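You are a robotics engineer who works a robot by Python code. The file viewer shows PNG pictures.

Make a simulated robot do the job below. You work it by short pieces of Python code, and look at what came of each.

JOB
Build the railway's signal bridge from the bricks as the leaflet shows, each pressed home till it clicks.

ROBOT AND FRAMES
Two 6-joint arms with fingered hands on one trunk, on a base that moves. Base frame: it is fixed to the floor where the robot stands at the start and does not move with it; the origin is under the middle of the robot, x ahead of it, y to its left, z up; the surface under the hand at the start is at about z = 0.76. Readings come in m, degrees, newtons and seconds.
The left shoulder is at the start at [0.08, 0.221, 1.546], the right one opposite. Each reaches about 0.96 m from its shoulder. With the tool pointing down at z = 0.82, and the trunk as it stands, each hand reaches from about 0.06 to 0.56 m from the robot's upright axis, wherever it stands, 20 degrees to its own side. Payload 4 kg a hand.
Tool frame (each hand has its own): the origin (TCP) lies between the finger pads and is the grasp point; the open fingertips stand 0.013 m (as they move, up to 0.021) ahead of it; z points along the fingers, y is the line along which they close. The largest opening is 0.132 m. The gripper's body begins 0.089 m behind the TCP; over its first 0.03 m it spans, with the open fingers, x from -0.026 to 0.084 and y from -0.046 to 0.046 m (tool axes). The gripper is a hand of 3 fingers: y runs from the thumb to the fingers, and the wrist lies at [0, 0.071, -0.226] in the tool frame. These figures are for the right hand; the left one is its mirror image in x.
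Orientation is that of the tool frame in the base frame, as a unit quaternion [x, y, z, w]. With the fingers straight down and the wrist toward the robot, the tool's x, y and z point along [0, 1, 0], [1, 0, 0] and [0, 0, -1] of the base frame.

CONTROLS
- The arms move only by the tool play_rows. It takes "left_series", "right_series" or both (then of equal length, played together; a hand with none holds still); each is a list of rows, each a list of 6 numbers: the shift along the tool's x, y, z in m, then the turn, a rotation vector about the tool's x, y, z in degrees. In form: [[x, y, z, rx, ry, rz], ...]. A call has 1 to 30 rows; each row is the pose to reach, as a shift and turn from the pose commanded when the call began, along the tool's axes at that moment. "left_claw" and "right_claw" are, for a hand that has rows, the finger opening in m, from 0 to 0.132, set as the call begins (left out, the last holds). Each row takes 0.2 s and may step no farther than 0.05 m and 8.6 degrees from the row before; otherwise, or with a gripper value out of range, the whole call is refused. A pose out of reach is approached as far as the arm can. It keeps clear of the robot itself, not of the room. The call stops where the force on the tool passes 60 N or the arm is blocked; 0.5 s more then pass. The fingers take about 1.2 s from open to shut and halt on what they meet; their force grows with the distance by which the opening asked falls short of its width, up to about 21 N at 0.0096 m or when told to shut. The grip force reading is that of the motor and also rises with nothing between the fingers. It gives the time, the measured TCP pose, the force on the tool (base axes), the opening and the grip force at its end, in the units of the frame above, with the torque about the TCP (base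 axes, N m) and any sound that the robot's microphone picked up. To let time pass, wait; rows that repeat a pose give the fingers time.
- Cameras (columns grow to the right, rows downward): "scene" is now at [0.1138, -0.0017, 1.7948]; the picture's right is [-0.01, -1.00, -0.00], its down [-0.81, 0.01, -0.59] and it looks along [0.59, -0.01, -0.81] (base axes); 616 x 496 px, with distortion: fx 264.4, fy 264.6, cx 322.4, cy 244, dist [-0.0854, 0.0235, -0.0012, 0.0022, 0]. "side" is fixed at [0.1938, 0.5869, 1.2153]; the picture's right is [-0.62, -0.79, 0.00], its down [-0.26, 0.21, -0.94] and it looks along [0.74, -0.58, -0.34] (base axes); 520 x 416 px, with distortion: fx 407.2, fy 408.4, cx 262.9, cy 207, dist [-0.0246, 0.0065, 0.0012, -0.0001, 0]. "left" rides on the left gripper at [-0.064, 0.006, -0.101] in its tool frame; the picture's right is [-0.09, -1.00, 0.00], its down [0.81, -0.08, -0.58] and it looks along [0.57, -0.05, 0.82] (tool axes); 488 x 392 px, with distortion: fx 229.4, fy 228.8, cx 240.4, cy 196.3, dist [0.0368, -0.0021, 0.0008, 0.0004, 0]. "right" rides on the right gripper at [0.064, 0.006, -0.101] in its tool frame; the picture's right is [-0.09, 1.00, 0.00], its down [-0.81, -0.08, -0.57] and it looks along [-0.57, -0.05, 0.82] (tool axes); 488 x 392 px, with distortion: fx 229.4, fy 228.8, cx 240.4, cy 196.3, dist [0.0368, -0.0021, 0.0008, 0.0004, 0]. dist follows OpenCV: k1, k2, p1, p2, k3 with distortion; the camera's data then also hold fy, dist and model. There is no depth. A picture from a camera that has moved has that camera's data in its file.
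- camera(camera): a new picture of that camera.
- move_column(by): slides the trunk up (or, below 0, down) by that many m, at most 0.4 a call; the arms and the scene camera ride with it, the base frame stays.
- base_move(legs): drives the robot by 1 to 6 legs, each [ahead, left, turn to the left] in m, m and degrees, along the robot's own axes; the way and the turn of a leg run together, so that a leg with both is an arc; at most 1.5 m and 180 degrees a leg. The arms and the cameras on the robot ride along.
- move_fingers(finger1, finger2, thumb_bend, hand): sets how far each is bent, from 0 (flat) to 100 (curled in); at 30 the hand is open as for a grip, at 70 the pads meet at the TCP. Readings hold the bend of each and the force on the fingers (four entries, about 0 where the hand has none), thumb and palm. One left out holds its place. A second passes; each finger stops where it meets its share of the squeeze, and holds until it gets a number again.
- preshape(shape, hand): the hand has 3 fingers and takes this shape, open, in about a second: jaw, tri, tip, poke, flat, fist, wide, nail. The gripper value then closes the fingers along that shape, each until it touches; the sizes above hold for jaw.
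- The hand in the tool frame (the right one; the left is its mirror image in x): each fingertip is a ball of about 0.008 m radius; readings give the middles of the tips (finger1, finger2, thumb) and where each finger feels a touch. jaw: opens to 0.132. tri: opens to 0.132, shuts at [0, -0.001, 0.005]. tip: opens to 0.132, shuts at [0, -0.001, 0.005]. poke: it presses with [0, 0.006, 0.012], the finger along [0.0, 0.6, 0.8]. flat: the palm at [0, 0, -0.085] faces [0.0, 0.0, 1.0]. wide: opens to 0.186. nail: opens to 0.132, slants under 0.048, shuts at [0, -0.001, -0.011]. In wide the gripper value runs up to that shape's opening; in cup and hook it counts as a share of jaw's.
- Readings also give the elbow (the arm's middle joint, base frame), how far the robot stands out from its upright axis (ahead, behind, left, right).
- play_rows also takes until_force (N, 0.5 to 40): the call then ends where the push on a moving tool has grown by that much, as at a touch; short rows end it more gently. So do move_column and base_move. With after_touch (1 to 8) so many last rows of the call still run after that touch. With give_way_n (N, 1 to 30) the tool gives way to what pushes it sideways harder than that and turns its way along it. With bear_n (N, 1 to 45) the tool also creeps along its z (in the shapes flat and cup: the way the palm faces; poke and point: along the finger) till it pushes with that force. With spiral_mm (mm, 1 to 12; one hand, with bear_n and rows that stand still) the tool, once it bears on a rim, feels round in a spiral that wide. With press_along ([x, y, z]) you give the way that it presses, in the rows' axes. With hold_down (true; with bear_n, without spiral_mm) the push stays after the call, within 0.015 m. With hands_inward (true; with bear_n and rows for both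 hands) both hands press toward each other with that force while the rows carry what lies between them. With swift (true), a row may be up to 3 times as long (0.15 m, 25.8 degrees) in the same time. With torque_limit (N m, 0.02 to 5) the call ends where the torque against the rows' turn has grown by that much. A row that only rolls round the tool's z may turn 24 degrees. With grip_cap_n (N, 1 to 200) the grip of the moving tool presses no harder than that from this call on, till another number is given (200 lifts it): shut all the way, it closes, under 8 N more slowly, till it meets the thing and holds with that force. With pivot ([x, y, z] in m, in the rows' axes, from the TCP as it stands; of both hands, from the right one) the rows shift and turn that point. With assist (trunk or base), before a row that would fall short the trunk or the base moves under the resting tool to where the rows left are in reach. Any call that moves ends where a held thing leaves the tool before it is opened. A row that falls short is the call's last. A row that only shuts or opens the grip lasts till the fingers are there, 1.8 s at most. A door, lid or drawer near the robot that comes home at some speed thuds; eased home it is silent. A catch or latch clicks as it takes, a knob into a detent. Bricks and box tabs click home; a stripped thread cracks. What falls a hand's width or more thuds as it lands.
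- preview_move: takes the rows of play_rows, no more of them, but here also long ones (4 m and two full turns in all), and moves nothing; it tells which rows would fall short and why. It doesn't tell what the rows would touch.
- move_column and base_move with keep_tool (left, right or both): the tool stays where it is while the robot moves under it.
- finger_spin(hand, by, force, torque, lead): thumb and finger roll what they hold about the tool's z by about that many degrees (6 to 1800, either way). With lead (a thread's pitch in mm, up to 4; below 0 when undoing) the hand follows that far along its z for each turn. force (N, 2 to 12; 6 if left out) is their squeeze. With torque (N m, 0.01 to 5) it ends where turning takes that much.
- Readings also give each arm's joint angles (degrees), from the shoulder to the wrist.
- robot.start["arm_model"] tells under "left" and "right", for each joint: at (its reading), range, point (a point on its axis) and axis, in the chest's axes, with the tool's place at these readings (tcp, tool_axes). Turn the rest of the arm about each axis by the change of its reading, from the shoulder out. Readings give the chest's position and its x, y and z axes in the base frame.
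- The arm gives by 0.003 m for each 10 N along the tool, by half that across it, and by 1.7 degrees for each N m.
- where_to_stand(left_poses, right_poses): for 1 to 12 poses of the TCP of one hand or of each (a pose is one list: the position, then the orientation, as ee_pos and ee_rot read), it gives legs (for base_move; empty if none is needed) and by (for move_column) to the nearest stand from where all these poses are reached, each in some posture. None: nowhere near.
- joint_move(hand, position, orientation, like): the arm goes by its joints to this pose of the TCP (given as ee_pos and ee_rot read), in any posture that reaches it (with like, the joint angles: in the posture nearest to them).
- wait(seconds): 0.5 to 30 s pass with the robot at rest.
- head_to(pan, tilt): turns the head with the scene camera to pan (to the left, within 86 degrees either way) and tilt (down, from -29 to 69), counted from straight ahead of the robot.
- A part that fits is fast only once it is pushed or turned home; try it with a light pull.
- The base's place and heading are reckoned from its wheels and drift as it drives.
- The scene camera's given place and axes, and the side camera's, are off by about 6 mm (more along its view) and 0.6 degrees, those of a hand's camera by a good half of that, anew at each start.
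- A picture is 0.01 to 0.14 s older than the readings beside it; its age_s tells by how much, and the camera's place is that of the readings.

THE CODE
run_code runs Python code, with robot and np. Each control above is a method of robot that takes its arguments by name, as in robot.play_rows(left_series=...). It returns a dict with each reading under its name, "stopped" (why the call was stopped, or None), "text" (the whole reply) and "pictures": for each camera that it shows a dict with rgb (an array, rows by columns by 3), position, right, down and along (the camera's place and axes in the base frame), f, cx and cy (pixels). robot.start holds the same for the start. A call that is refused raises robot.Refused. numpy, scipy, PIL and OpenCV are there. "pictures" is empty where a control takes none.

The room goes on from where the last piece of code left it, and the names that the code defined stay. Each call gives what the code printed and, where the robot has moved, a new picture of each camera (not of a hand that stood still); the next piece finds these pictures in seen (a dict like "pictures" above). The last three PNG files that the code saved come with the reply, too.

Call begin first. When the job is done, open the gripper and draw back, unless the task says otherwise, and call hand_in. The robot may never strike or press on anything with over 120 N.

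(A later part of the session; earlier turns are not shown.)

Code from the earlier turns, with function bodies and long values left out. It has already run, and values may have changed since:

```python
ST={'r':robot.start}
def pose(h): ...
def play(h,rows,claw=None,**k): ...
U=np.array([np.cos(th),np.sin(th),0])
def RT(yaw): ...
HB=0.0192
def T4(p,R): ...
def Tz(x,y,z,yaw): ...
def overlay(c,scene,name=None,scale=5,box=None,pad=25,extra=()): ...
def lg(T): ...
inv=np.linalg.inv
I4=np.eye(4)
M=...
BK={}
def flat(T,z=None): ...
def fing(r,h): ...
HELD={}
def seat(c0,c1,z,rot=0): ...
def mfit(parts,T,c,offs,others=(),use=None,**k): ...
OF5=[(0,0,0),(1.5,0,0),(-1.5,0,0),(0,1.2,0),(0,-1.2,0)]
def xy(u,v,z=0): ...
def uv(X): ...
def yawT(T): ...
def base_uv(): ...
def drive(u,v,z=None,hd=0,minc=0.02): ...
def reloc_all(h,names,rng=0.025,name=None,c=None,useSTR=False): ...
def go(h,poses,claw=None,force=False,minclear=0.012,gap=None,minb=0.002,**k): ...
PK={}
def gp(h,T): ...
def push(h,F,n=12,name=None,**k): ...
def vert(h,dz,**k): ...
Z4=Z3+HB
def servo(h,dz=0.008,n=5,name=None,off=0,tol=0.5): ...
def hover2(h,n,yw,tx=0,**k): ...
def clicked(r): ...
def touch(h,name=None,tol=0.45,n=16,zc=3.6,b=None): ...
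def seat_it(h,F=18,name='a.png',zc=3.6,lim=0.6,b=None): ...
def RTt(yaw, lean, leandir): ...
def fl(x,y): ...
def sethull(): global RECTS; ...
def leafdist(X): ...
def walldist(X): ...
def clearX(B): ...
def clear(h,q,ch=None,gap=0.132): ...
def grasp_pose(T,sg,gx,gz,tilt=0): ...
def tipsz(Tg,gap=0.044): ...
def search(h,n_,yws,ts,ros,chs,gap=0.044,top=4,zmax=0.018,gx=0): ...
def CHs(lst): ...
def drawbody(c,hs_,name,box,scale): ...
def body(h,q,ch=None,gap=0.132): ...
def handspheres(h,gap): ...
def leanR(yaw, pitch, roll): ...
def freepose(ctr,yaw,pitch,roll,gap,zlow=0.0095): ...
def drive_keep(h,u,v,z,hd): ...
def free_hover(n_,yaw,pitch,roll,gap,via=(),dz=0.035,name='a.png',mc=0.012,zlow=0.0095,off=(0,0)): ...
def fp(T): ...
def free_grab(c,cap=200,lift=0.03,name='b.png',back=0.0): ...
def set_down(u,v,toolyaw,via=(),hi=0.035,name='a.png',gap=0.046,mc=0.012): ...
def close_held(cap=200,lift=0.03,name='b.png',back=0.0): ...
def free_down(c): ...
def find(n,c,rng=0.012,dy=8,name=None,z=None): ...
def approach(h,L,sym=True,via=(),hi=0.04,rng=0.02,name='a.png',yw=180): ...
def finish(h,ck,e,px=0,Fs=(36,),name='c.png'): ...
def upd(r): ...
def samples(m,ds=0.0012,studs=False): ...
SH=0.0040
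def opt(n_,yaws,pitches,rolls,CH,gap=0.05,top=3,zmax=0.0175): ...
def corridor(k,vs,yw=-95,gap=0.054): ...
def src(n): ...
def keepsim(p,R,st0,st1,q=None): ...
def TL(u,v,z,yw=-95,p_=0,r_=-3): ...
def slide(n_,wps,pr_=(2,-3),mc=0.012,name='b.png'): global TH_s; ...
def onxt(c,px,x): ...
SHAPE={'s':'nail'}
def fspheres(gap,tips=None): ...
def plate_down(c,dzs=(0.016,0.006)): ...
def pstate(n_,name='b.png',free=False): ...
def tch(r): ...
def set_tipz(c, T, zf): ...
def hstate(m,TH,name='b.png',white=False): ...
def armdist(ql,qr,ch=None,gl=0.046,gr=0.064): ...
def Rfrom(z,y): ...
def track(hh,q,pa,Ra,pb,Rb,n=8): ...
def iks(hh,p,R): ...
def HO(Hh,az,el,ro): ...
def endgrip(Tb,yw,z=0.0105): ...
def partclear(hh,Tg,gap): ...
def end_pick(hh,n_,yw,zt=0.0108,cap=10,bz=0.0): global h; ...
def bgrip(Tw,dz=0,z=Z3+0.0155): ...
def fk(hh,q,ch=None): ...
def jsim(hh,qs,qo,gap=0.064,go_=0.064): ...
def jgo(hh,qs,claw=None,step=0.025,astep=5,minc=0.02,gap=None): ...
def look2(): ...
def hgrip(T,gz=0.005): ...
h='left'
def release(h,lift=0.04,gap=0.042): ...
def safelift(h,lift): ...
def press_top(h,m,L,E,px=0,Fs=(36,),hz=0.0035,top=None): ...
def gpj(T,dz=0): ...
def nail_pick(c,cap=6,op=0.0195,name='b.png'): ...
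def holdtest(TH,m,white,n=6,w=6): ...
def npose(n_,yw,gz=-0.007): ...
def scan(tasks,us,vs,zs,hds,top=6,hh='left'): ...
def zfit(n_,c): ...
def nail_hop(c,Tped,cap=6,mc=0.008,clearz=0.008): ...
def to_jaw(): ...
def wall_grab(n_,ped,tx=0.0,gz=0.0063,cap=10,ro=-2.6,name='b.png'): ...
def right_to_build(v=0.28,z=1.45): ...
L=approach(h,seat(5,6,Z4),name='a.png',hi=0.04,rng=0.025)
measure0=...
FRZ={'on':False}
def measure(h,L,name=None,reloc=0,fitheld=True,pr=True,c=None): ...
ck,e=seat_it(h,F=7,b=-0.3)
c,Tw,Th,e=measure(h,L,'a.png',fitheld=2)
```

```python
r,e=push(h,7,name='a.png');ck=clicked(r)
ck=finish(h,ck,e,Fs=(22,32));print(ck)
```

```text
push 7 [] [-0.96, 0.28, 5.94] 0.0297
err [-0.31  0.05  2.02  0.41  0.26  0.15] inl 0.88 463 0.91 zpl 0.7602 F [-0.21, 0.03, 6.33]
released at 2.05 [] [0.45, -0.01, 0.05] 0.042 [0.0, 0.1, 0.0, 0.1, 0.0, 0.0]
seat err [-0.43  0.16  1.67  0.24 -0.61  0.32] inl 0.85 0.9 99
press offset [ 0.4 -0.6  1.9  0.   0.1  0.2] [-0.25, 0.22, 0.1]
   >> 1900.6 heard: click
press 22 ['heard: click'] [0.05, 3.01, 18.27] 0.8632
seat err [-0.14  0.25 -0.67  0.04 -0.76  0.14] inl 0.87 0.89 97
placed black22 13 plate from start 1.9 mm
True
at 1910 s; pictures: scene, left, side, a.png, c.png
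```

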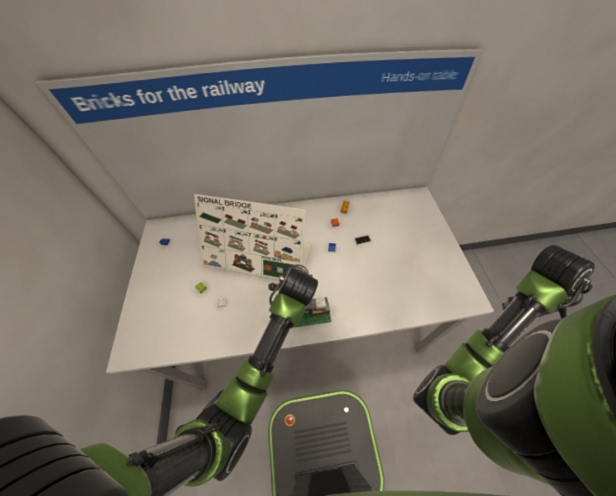

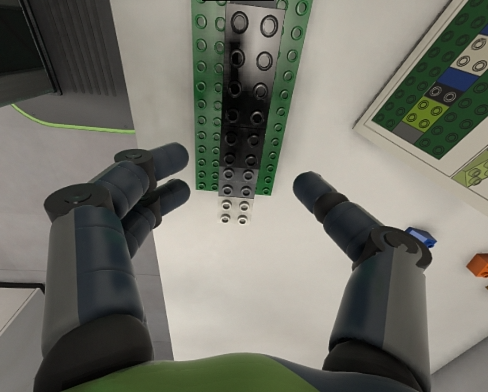

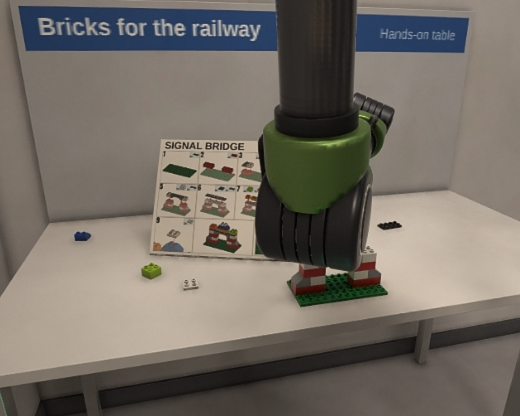

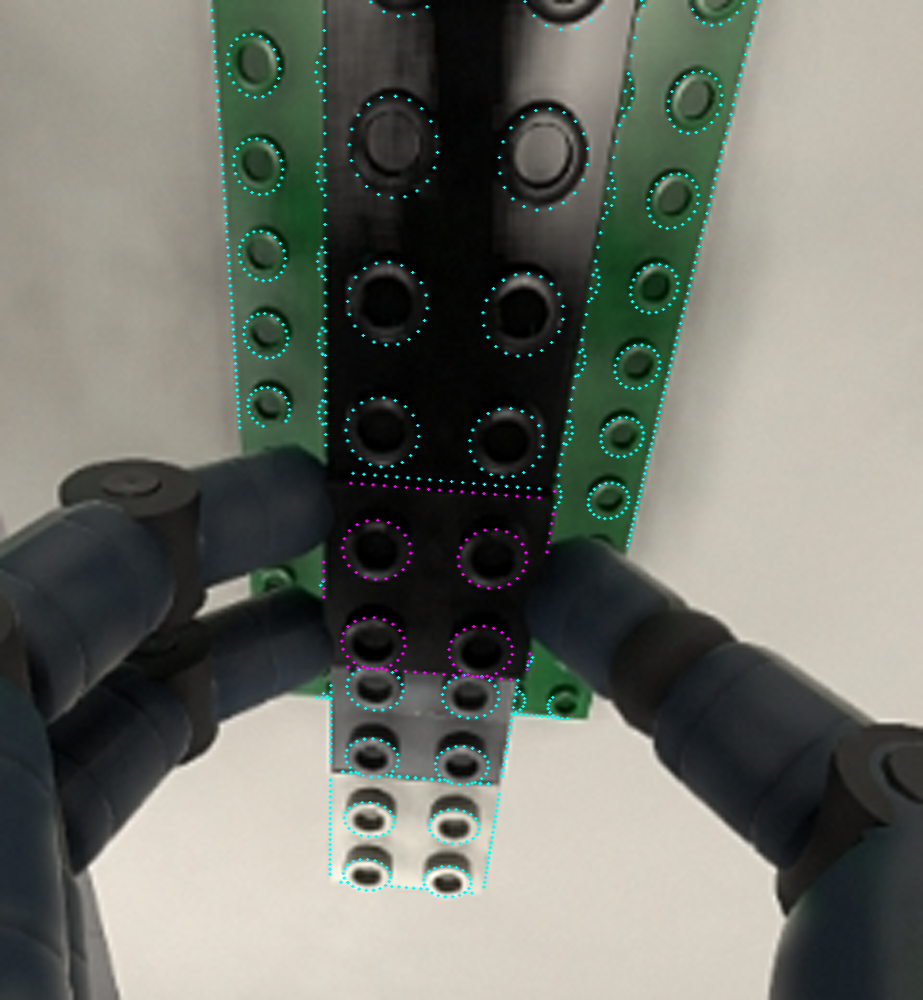

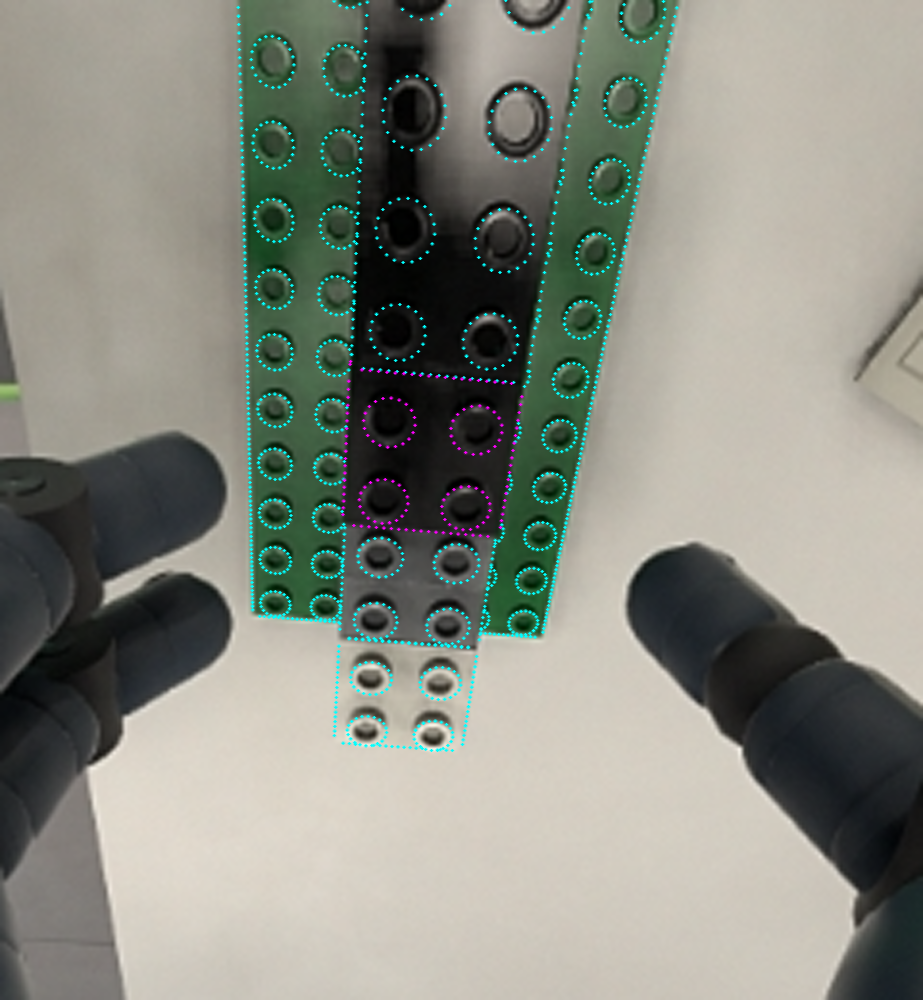

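```python
def build_to_right(z=1.41):
    p,R=pose(h);(u0,v0),a=base_uv();go(h,[(np.r_[p[:2],max(p[2],0.95)],R),(xy(u0+0.475,v0+0.08,0.99),RT(-130))])
    drive(0.20,0.08,None,0);drive(0.42,0.06,z,-45);print(uv(pose(h)[0]),yawT(T4(*pose(h))))
    go(h,[(xy(0.90,-0.10,0.92),RT(-145)),(xy(1.0,-0.02,0.87),RT(-125))])
build_to_right()
r=upd(robot.preshape(shape='nail',hand=h));SHAPE['s']='nail';r=play(h,[[0]*6]*6,0.044)
c=reloc_all(h,['yellow','orange'],name='b.png')
c=hover2(h,'yellow',-115,gz=0.016,gap=0.044,dz=0.035);Ty=zfit('yellow',c);BK['yellow']['T']=flat(Ty)
c=hover2(h,'blackR',-174,gz=-0.007,gap=0.044,dz=0.04,via=[T4(xy(1.02,-0.01,0.83),RT(-145))])
```

```text
stand (array([0.1994, 0.0773]), -27.0) 1.4492
stand (array([0.4244, 0.0712]), -71.3) 1.4118
[ 0.8213 -0.2105  0.9523] -174.47831611429012
map shift [ 6.  -6.3  0.   0.   0.  -0. ] 0.91 276
yellow uvz=[1.1124 0.0123 0.7605] tilt=[0. 0.] yawT=154.41 0.86 199 moved 1.1 mm
yellow uvz=[1.1128 0.0122 0.7589] tilt=[0. 0.] yawT=154.43 0.94 199
blackR uvz=[ 0.9185 -0.0224  0.7605] tilt=[0. 0.] yawT=95.77 0.89 175 moved 2.6 mm
at 1933 s; pictures: scene, right, left, side, b.png, a.png
```

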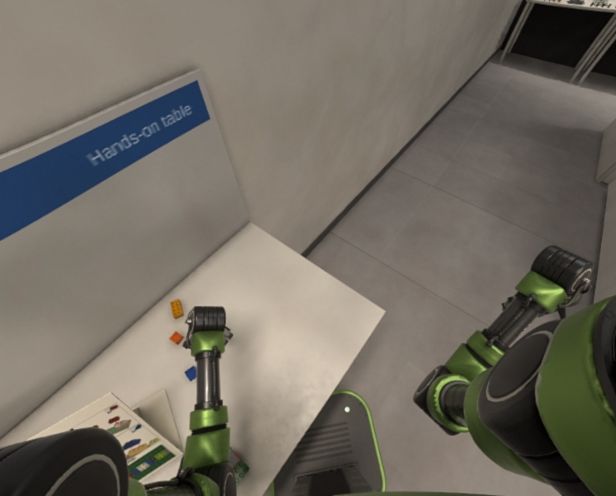

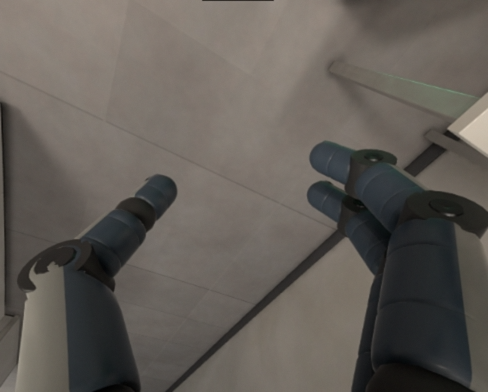

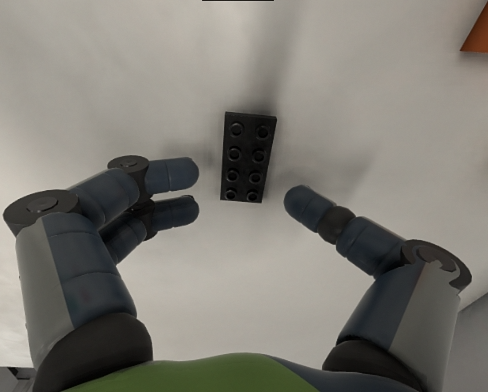

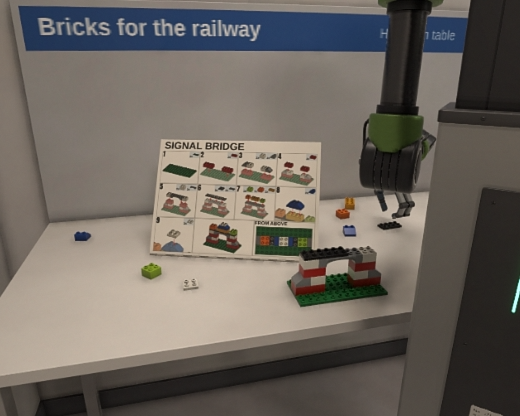

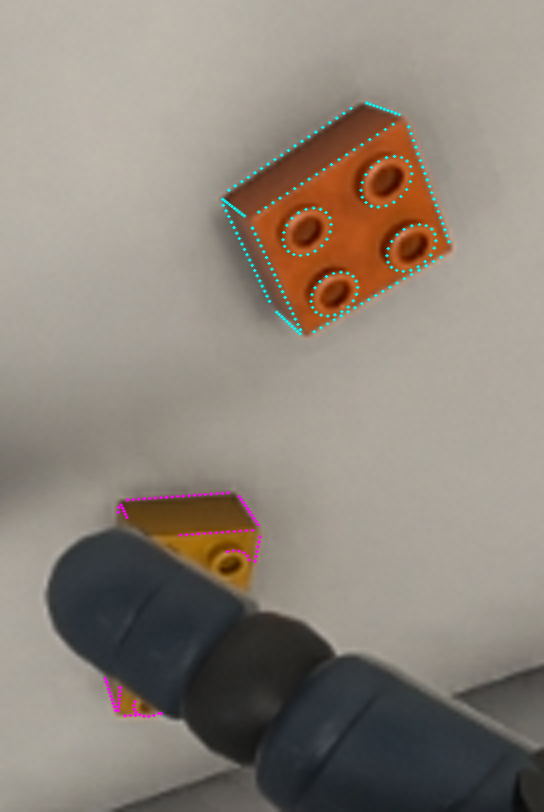

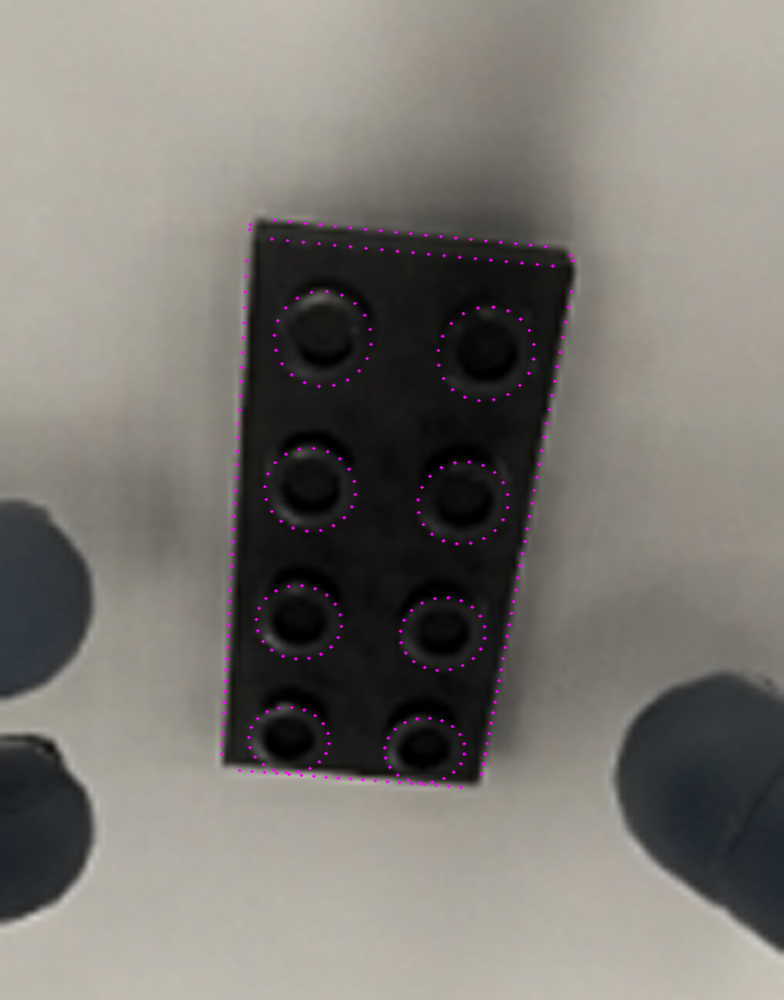

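```python
PK[h]['pyaw']=-115
c=nail_hop(c,BK['yellow']['T']@Tz(0.008,0,HB+SH,0),cap=6)
T,inf=mfit([(M['p24'],I4)],BK['blackR']['T'],c,OF5,dof=range(6),radii=(4,3,2,1.5,1.2),prior=[5,5,3,3,3,10]);print(lg(inv(BK['yellow']['T'])@T).round(1),inf['inl']);overlay(c,[(M['b24'],BK['yellow']['T']),(M['p24'],T)],'a.png',7,pad=35);BK['blackR']['T']=T
```

```text
blackR uvz=[ 0.9187 -0.0229  0.7588] tilt=[0. 0.] yawT=95.63 0.98 176
blackR uvz=[ 0.9171 -0.0229  0.7595] tilt=[0. 0.] yawT=95.60 0.95 170
blackR uvz=[ 0.9182 -0.0224  0.7596] tilt=[0. 0.] yawT=95.60 0.95 169
blackR uvz=[ 0.9184 -0.0231  0.759 ] tilt=[0. 0.] yawT=95.51 0.95 168
blackR uvz=[ 0.918  -0.0231  0.7598] tilt=[0. 0.] yawT=95.51 0.98 169
hop path True 26 leaf=0.108 back=0.047 wall=0.816 table=0.021 bricks=0.013
shut gap=0.0256 gf=4.8 ff=[1.8, 1.8, 0.0, 0.0, 3.1, 0.0] tips=[[-0.0123, 0.0198, -0.0105], [0.0119, 0.0198, -0.0109], [-0.0001, -0.0202, -0.0132]] F=[-0.8, 0.3, 4.0] [(43, 7.5), (47, 6.9), (54, 7.7)]
lifted [-0.02, 0.48, -0.31] 0.0229 [2.0, 1.9, 0.1, 0.1, 4.0, 0.0] [(57, 8.4), (57, 8.4), (89, 10.3)] []
["stopped in row 8 (left hand): the force on the tool changed by as much as was asked; the commanded pose now lies on the row's line, as far along as the tool got"] gap=0.0228 gf=6.2 ff=[2.1, 3.2, 0.0, 0.1, 4.6, 0.0] tips=[[-0.0121, 0.019, -0.0097], [0.0122, 0.0188, -0.0104], [-0.0004, -0.0186, -0.0127]] F=[-0.3, 0.7, -0.1]
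gap=0.0274 gf=0.1 ff=[0.0, 0.0, 0.1, 0.0, 0.0, 0.1] tips=[[-0.0123, 0.022, -0.0101], [0.012, 0.0219, -0.0108], [-0.0003, -0.023, -0.0118]] F=[0.3, -0.3, -0.1]
gap=0.0442 gf=0.0 ff=[0.1, 0.0, 0.0, 0.0, 0.0, 0.0] tips=[[-0.012, 0.03, -0.0107], [0.0119, 0.0298, -0.0108], [-0.0003, -0.0308, -0.0116]] F=[0.0, 0.1, -0.2]
[ 8.3  0.7 21.8  0.2  0.7  0.2] 0.99
at 1959 s; pictures: scene, left, side, a.png
```

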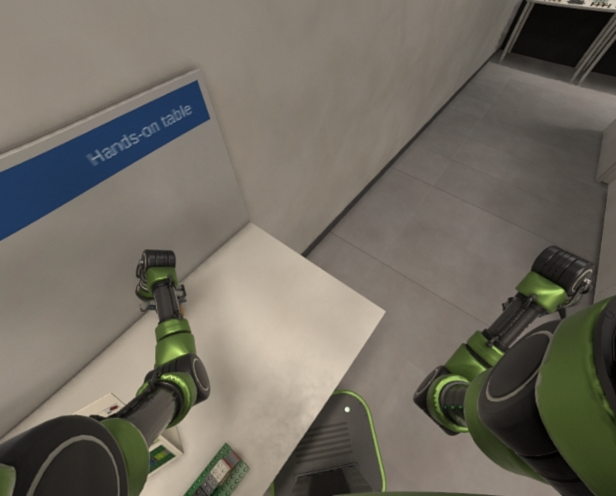

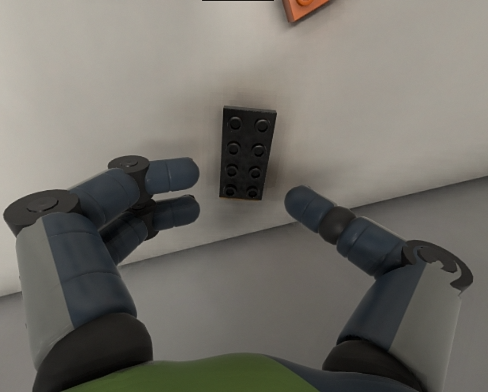

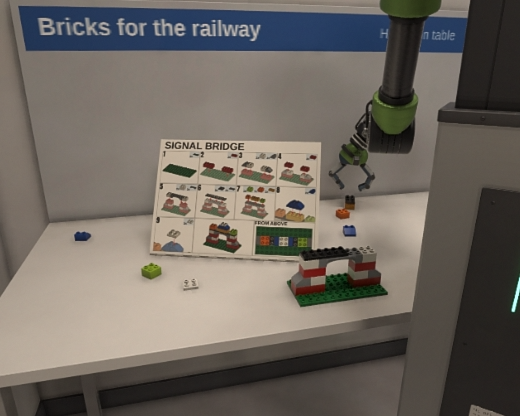

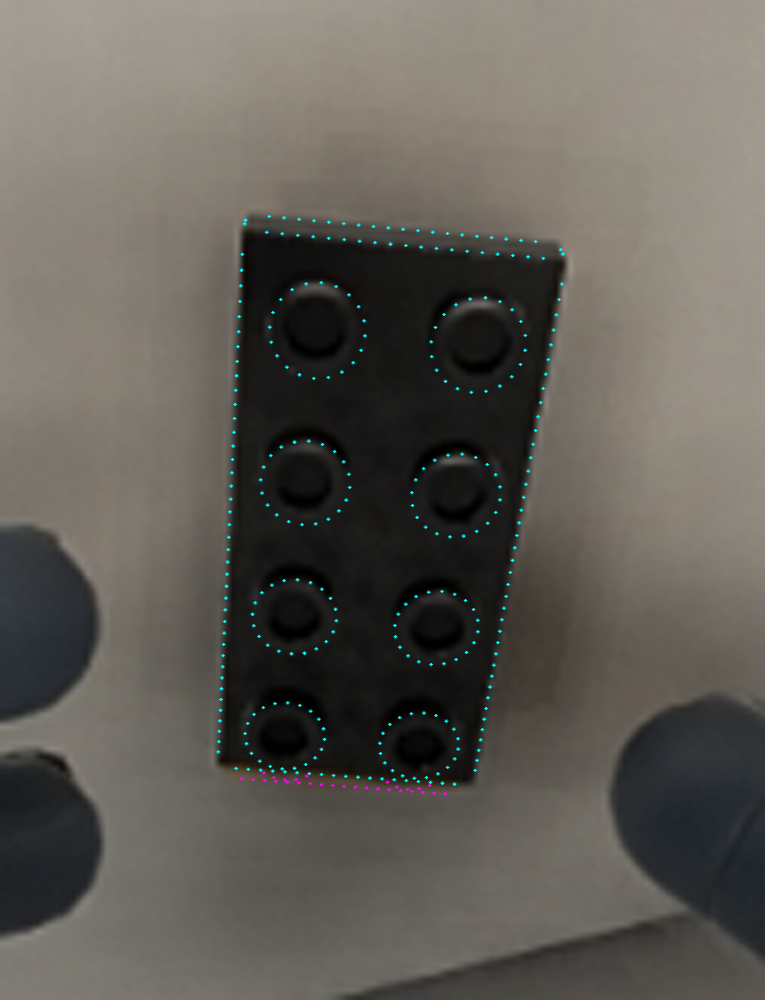

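```python
p,R=pose(h);go(h,[(p+[0,0,0.02]-U*0.015,R)]);to_jaw()
c=wall_grab('blackR','yellow',tx=0.0,ro=-2.0)
```

```text
0.025 uvz=[1.1043 0.0149 0.7816] tilt=[0. 0.] yawT=154.56 0.98 [-0.8 -0.1 -0.1 -0.4 -0.1  0.1]
0.008 uvz=[1.1056 0.0159 0.7828] tilt=[0. 0.] yawT=154.58 0.97 [-0.1 -0.  -0.3 -0.   0.1 -0.4]
0.0 uvz=[1.1047 0.0149 0.7829] tilt=[0. 0.] yawT=154.68 0.99 [ 0.1  0.  -0.2  0.2 -0.2  0. ]
gap=0.0294 gf=10.1 ff=[4.7, 4.1, 0.1, 0.0, 8.7, 0.0] tips=[[-0.012, 0.0233, 0.0048], [0.0127, 0.023, 0.0046], [-0.0004, -0.0207, 0.0028]] F=[0.7, -0.7, -1.0] [(12, 7.0), (-1, 5.9), (12, 7.1)]
1972.8 [-0.0001 -0.0013  0.0105] uvz=[1.104  0.0135 0.7833] tilt=[-0.8   0.78] yawT=153.77 0.99 gap 0.0294 ff [4.7, 8.7] [[22.4, 7.0], [21.7, 7.0], [-21.8, 6.6]]
1974.5 [-0.0001 -0.0008  0.0103] uvz=[1.1039 0.0149 0.7951] tilt=[-0.37  1.11] yawT=153.94 0.99 gap 0.0297 ff [5.0, 9.7] [[21.9, 6.6], [22.5, 7.0], [-21.3, 6.5]]
[(-8, 5.9), (-3, 5.7), (10, 5.6)] [0.04, -0.07, -0.19]
yellow uvz=[1.1129 0.0146 0.7605] tilt=[0. 0.] yawT=153.99 0.47 130 moved 2.5 mm
at 1974 s; pictures: scene, left, side, b.png
```

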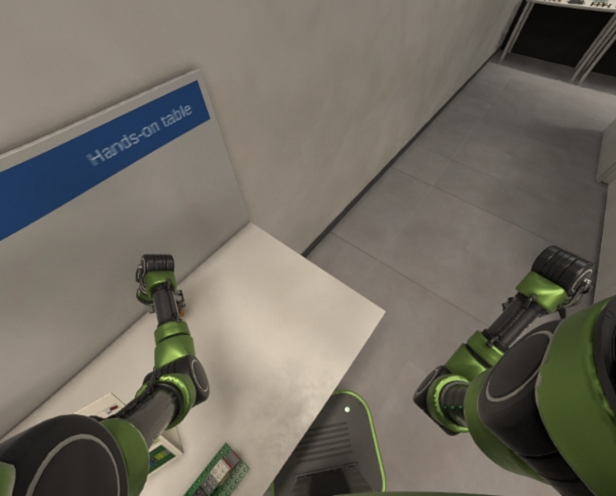

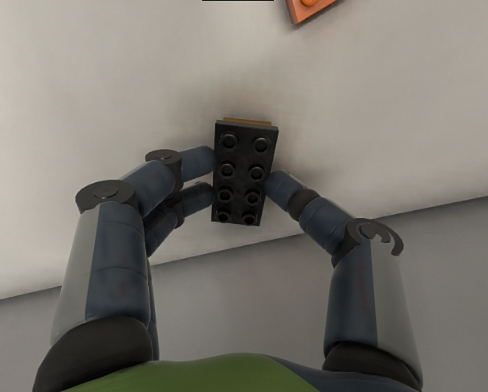

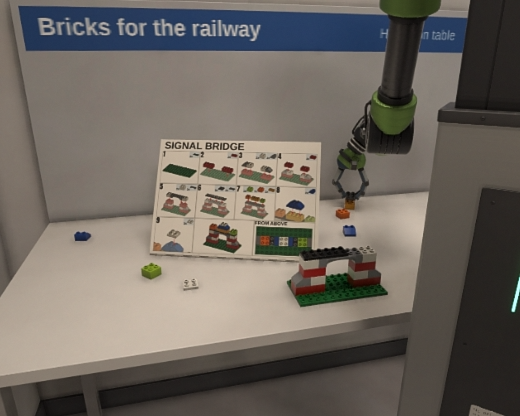

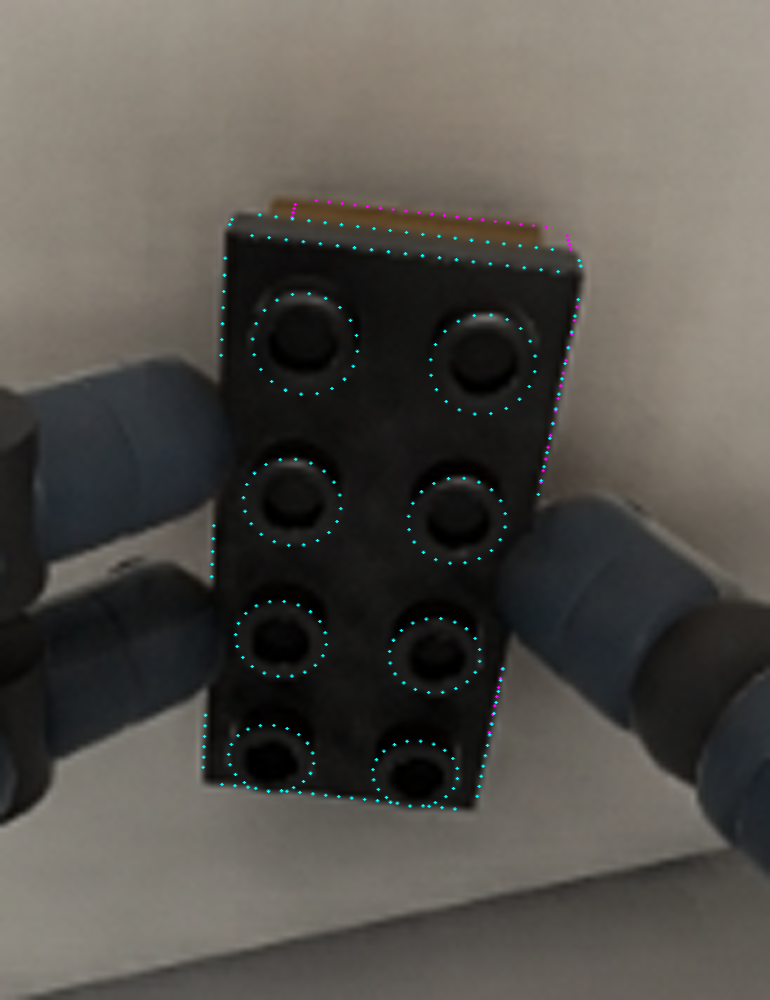

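```python
r=vert(h,0.02);print(r[h+'_finger forces'],r[h+'_ft_force'],r[h+'_finger_gap'])
right_to_build()
print(ST['r'][h+'_finger_gap'],ST['r'][h+'_finger forces'])
```

```text
[4.9, 4.7, 0.0, 0.1, 9.7, 0.1] [0.1, 0.6, 0.2] 0.0297
stand (array([0.2006, 0.0748]), -71.9) 1.4492
stand (array([0.1625, 0.2754]), -24.8) 1.4488
[0.6497 0.3678 0.9954] -129.48433960991906
0.0279 [4.8, 4.0, 0.1, 0.0, 8.8, 0.0]
at 1988 s; pictures: scene, right, left, side
```

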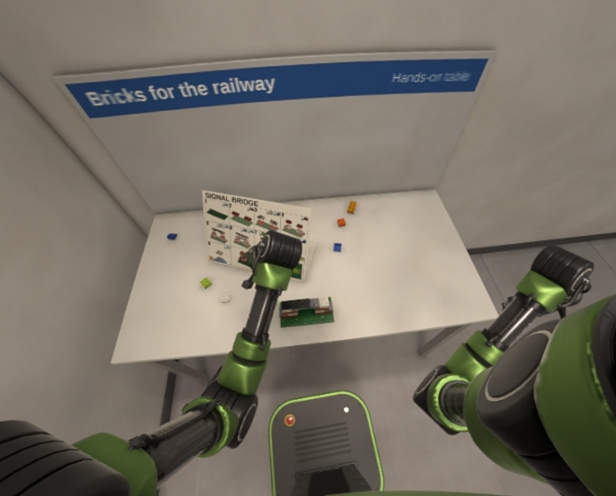

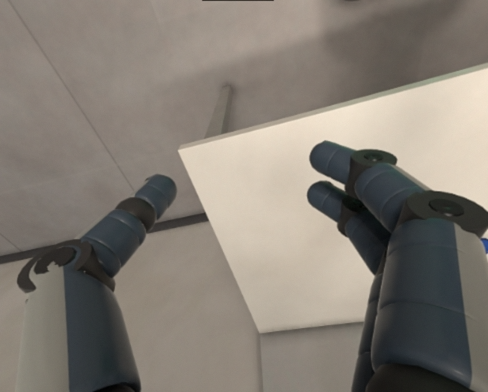

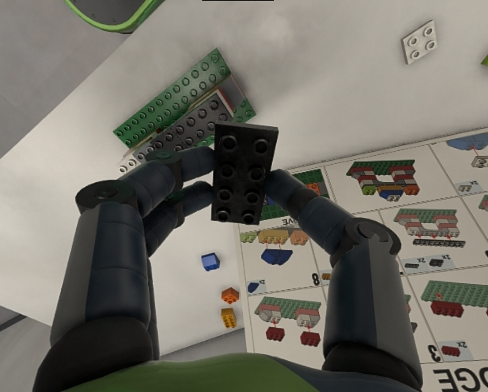

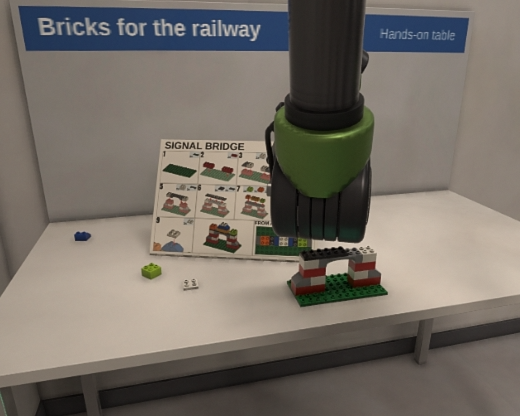

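```python
L=approach(h,seat(7,10,Z4),name='a.png',hi=0.04,rng=0.025)
c,Tw,Th,e=measure(h,L,'a.png',fitheld=2)
print(ST['r'][h+'_finger_gap'],ST['r'][h+'_finger forces'])
```

```text
err [ 3.91 -5.42 40.18 -0.13  0.1   0.2 ] inl 0.85 411 0.78 zpl 0.7600 F [0.3, 0.13, -0.25]
map shift [-0.5 -4.6  0.   0.   0.  -0.3]
err [ 3.93 -5.41 39.67  0.2  -0.86  0.15] inl 0.83 408 0.87 zpl 0.7600 F [-0.22, 0.45, -0.09]
0.0278 [4.7, 4.0, 0.0, 0.0, 8.8, 0.0]
at 1991 s; pictures: scene, right, left, side, a.png
```

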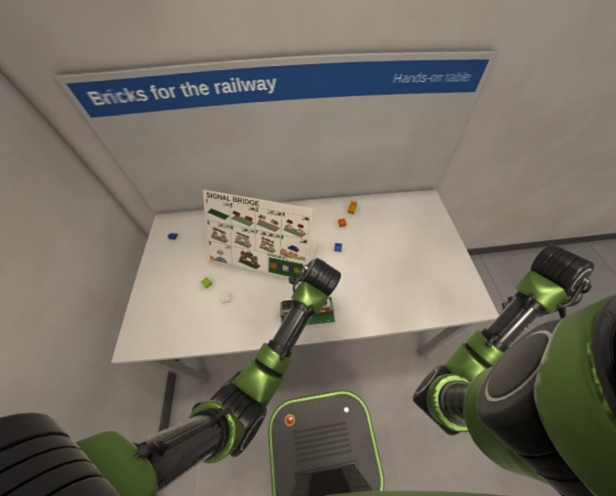

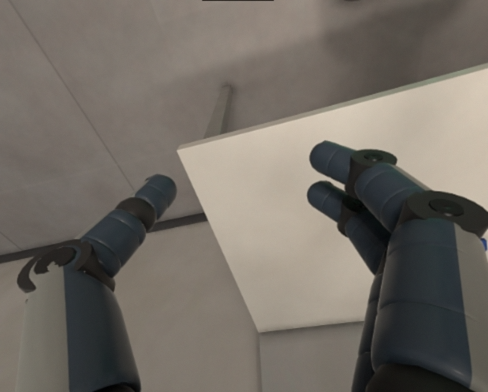

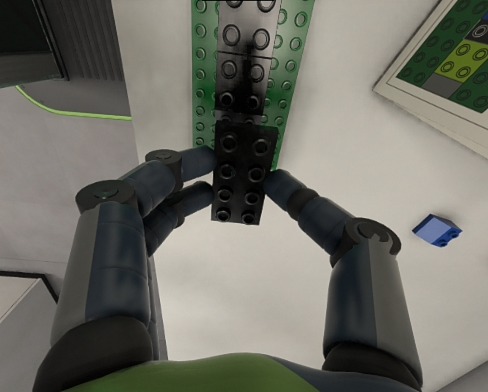

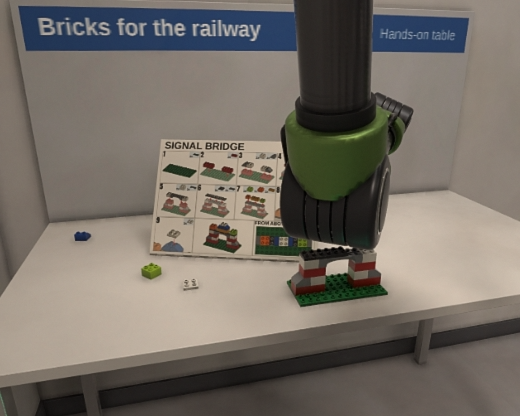

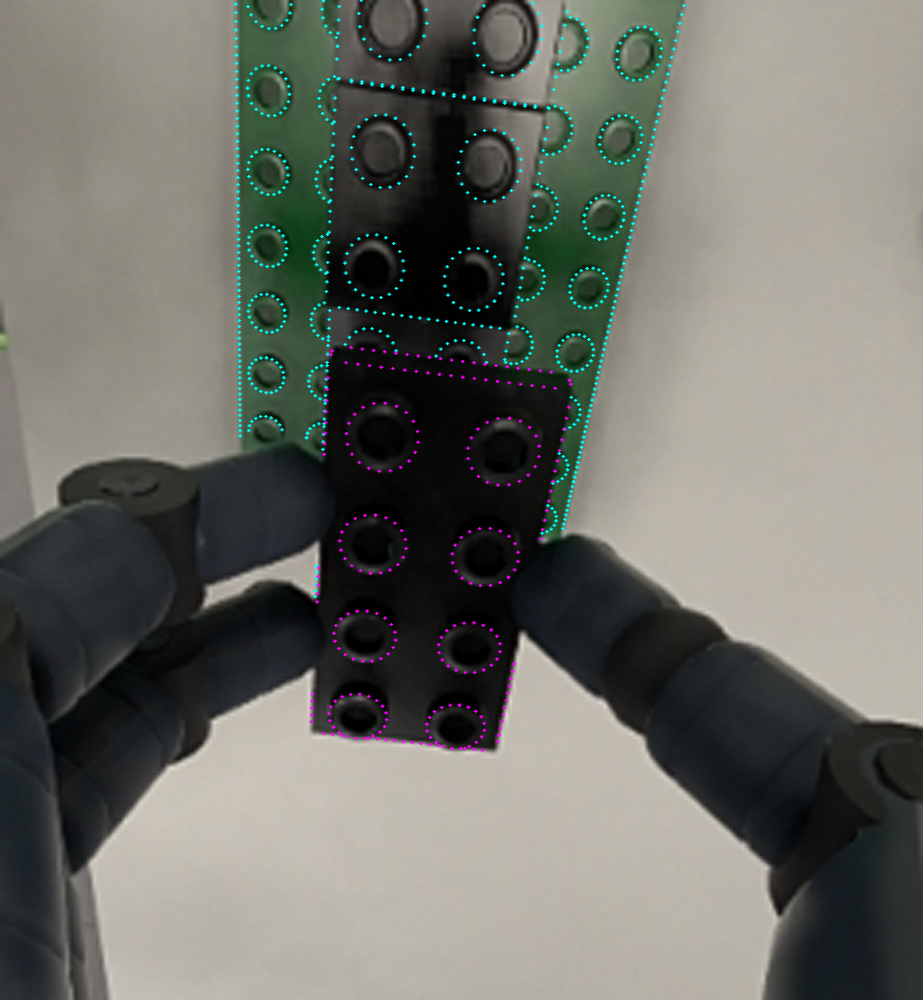

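```python
e=servo(h,0.018,off=1.3)
c,Tw,Th,e=measure(h,L,'a.png',fitheld=2)
print(ST['r'][h+'_finger_gap'],ST['r'][h+'_finger forces']);hstate(h) if 'hstate' in globals() else None
```

```text
err [ 3.94 -5.43 39.71  0.21 -0.88  0.16] inl 0.83 410 0.86 zpl 0.7601 F [-0.14, -0.38, -0.04]
err [-0.93  0.34 25.87 -0.07 -0.07 -0.42] inl 0.85 393 0.9 zpl 0.7590 F [0.15, -0.1, -0.33]
err [-2.93  0.26 16.57  0.02 -0.08  0.73] inl 0.87 379 0.83 zpl 0.7606 F [0.06, 0.23, -0.14]
err [-0.1  -1.19 17.81  0.14  0.48  0.39] inl 0.83 363 0.8 zpl 0.7601 F [-0.12, 0.38, -0.13]
err [-1.87  0.92 18.48  0.2   0.09 -0.17] inl 0.86 382 0.83 zpl 0.7599 F [0.16, -0.11, 0.0]
err [-0.69 -0.27 18.24  0.19  0.15 -0.11] inl 0.84 371 0.83 zpl 0.7597 F [-0.19, 0.29, -0.41]
err [-0.71 -0.16 18.37  0.7   0.66 -0.15] inl 0.83 371 0.88 zpl 0.7597 F [-0.29, 0.06, -0.62]
0.0282 [4.2, 4.9, 0.1, 0.1, 9.2, 0.1]
Traceback (most recent call last):
  File "code201", line 3, in <module>
    print(ST['r'][h+'_finger_gap'],ST['r'][h+'_finger forces']);hstate(h) if 'hstate' in globals() else None
                                                                ~~~~~~^^^
TypeError: hstate() missing 1 required positional argument: 'TH'
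at 1998 s; pictures: scene, left, side, a.png
```

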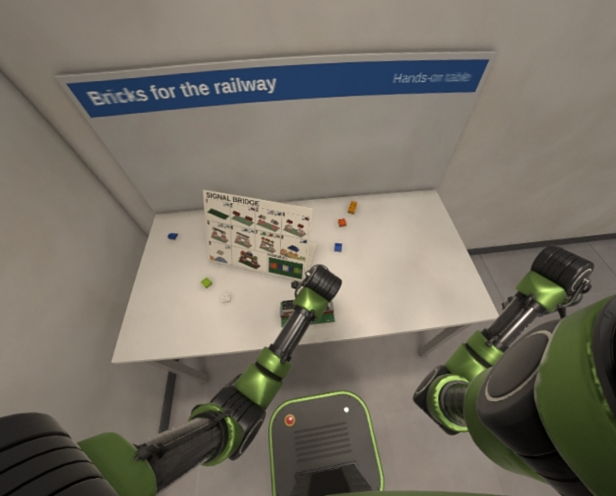

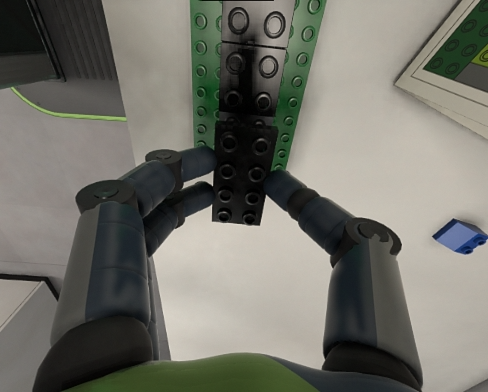

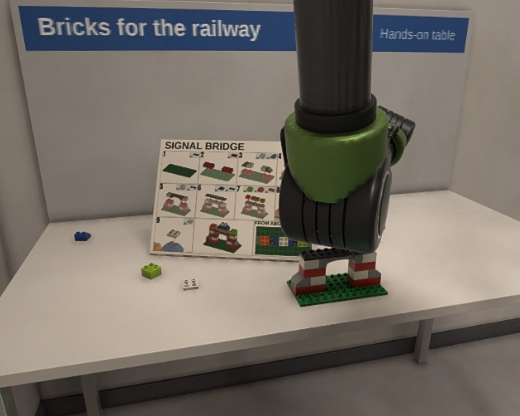

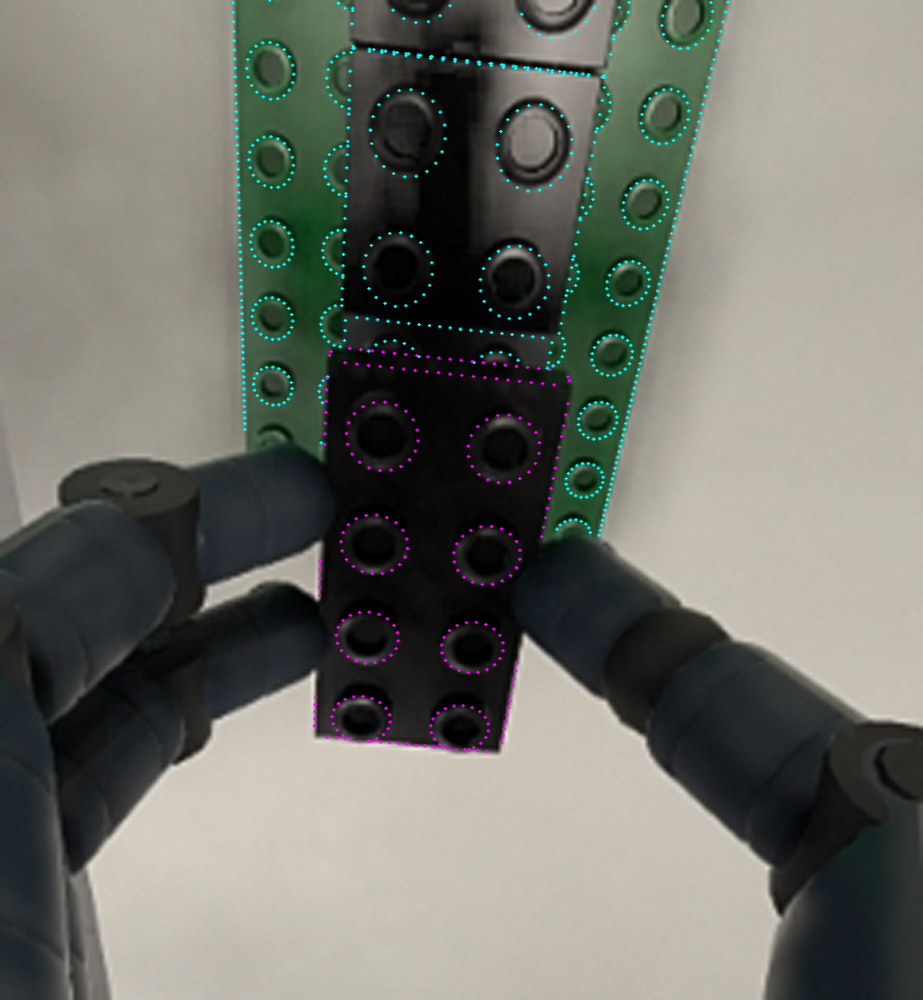

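```python
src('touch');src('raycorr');print(L.round(3))
FRZ['on']=True
e=servo(h,0.007,off=1.0,tol=0.7,name='a.png')
```

```text
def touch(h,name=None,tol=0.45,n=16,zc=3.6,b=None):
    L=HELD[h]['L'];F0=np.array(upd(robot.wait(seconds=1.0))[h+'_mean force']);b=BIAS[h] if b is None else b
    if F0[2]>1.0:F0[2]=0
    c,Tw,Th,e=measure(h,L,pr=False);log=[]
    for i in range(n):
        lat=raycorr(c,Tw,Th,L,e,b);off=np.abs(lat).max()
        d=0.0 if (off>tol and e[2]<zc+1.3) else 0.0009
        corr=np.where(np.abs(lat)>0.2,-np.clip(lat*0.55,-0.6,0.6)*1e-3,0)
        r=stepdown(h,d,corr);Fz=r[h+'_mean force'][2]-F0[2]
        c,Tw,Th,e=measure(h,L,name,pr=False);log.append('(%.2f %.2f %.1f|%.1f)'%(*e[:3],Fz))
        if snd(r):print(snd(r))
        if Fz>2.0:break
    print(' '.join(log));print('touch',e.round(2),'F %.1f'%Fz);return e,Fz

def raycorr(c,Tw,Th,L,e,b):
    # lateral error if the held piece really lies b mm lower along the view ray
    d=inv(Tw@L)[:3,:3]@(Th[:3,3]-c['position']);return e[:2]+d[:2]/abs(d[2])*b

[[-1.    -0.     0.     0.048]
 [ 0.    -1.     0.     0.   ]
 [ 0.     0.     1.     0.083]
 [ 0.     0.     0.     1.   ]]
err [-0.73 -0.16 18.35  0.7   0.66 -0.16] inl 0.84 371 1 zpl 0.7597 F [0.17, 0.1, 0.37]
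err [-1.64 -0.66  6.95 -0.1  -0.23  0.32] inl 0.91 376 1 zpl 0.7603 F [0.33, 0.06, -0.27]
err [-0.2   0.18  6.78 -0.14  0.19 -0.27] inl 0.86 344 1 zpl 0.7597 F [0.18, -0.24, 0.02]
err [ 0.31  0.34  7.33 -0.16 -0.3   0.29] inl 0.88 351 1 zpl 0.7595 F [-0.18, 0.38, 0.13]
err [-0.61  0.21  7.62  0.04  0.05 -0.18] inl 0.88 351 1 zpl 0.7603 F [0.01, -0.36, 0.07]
at 2003 s; pictures: scene, left, side, a.png
```

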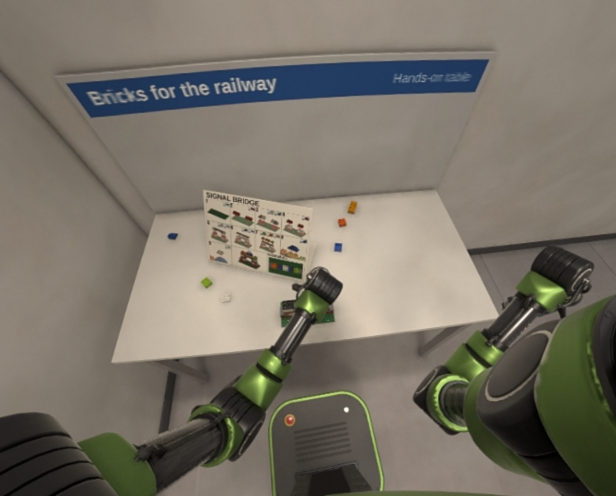

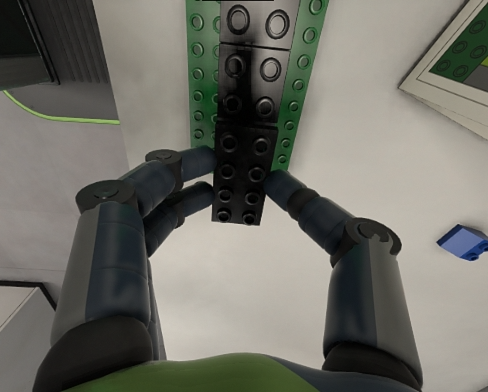

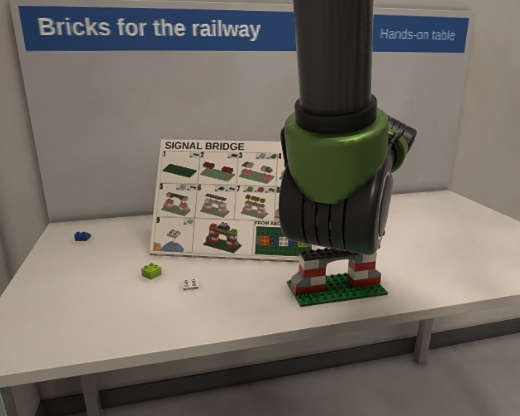

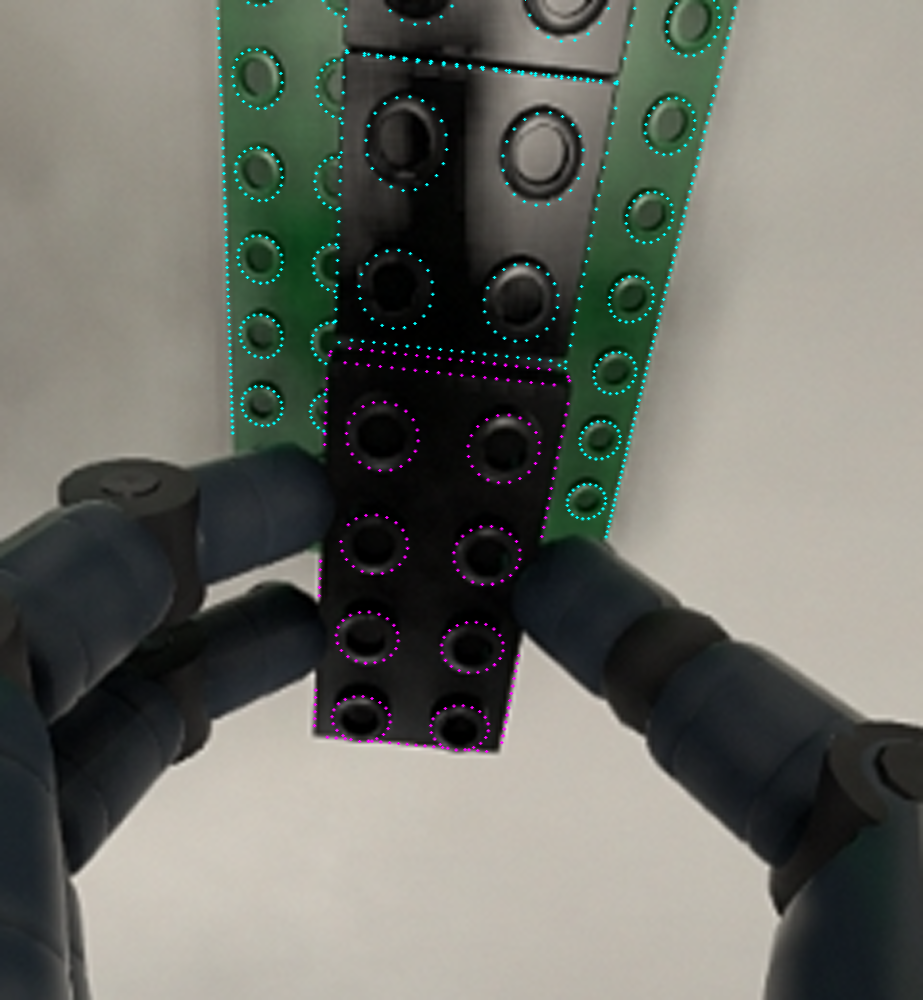

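```python
ck,e=seat_it(h,F=7,b=-0.3);print(ck,e)
FRZ['on']=False
```

```text
(-0.31 0.14 6.8|-0.1) (-1.08 0.24 6.2|-0.2) (-0.77 0.01 4.4|-0.2) (-0.48 -0.07 3.7|-0.7) (-0.23 -0.13 3.1|0.1) (-0.12 -0.05 2.7|0.8) (-0.40 -0.21 1.8|2.8)
touch [-0.4  -0.21  1.84  0.06  0.04 -0.16] F 2.8
corrected [ 0.42 -0.16]
push 7 [] [-0.78, 0.23, 5.82] 0.0287
err [-0.24 -0.34  0.65 -0.1   0.13 -0.14] inl 0.84 336 1 zpl 0.7592 F [-0.9, 0.58, 7.9]
False [-0.2437 -0.3442  0.6465 -0.1008  0.1342 -0.1431]
at 2018 s; pictures: scene, left, side, a.png
```

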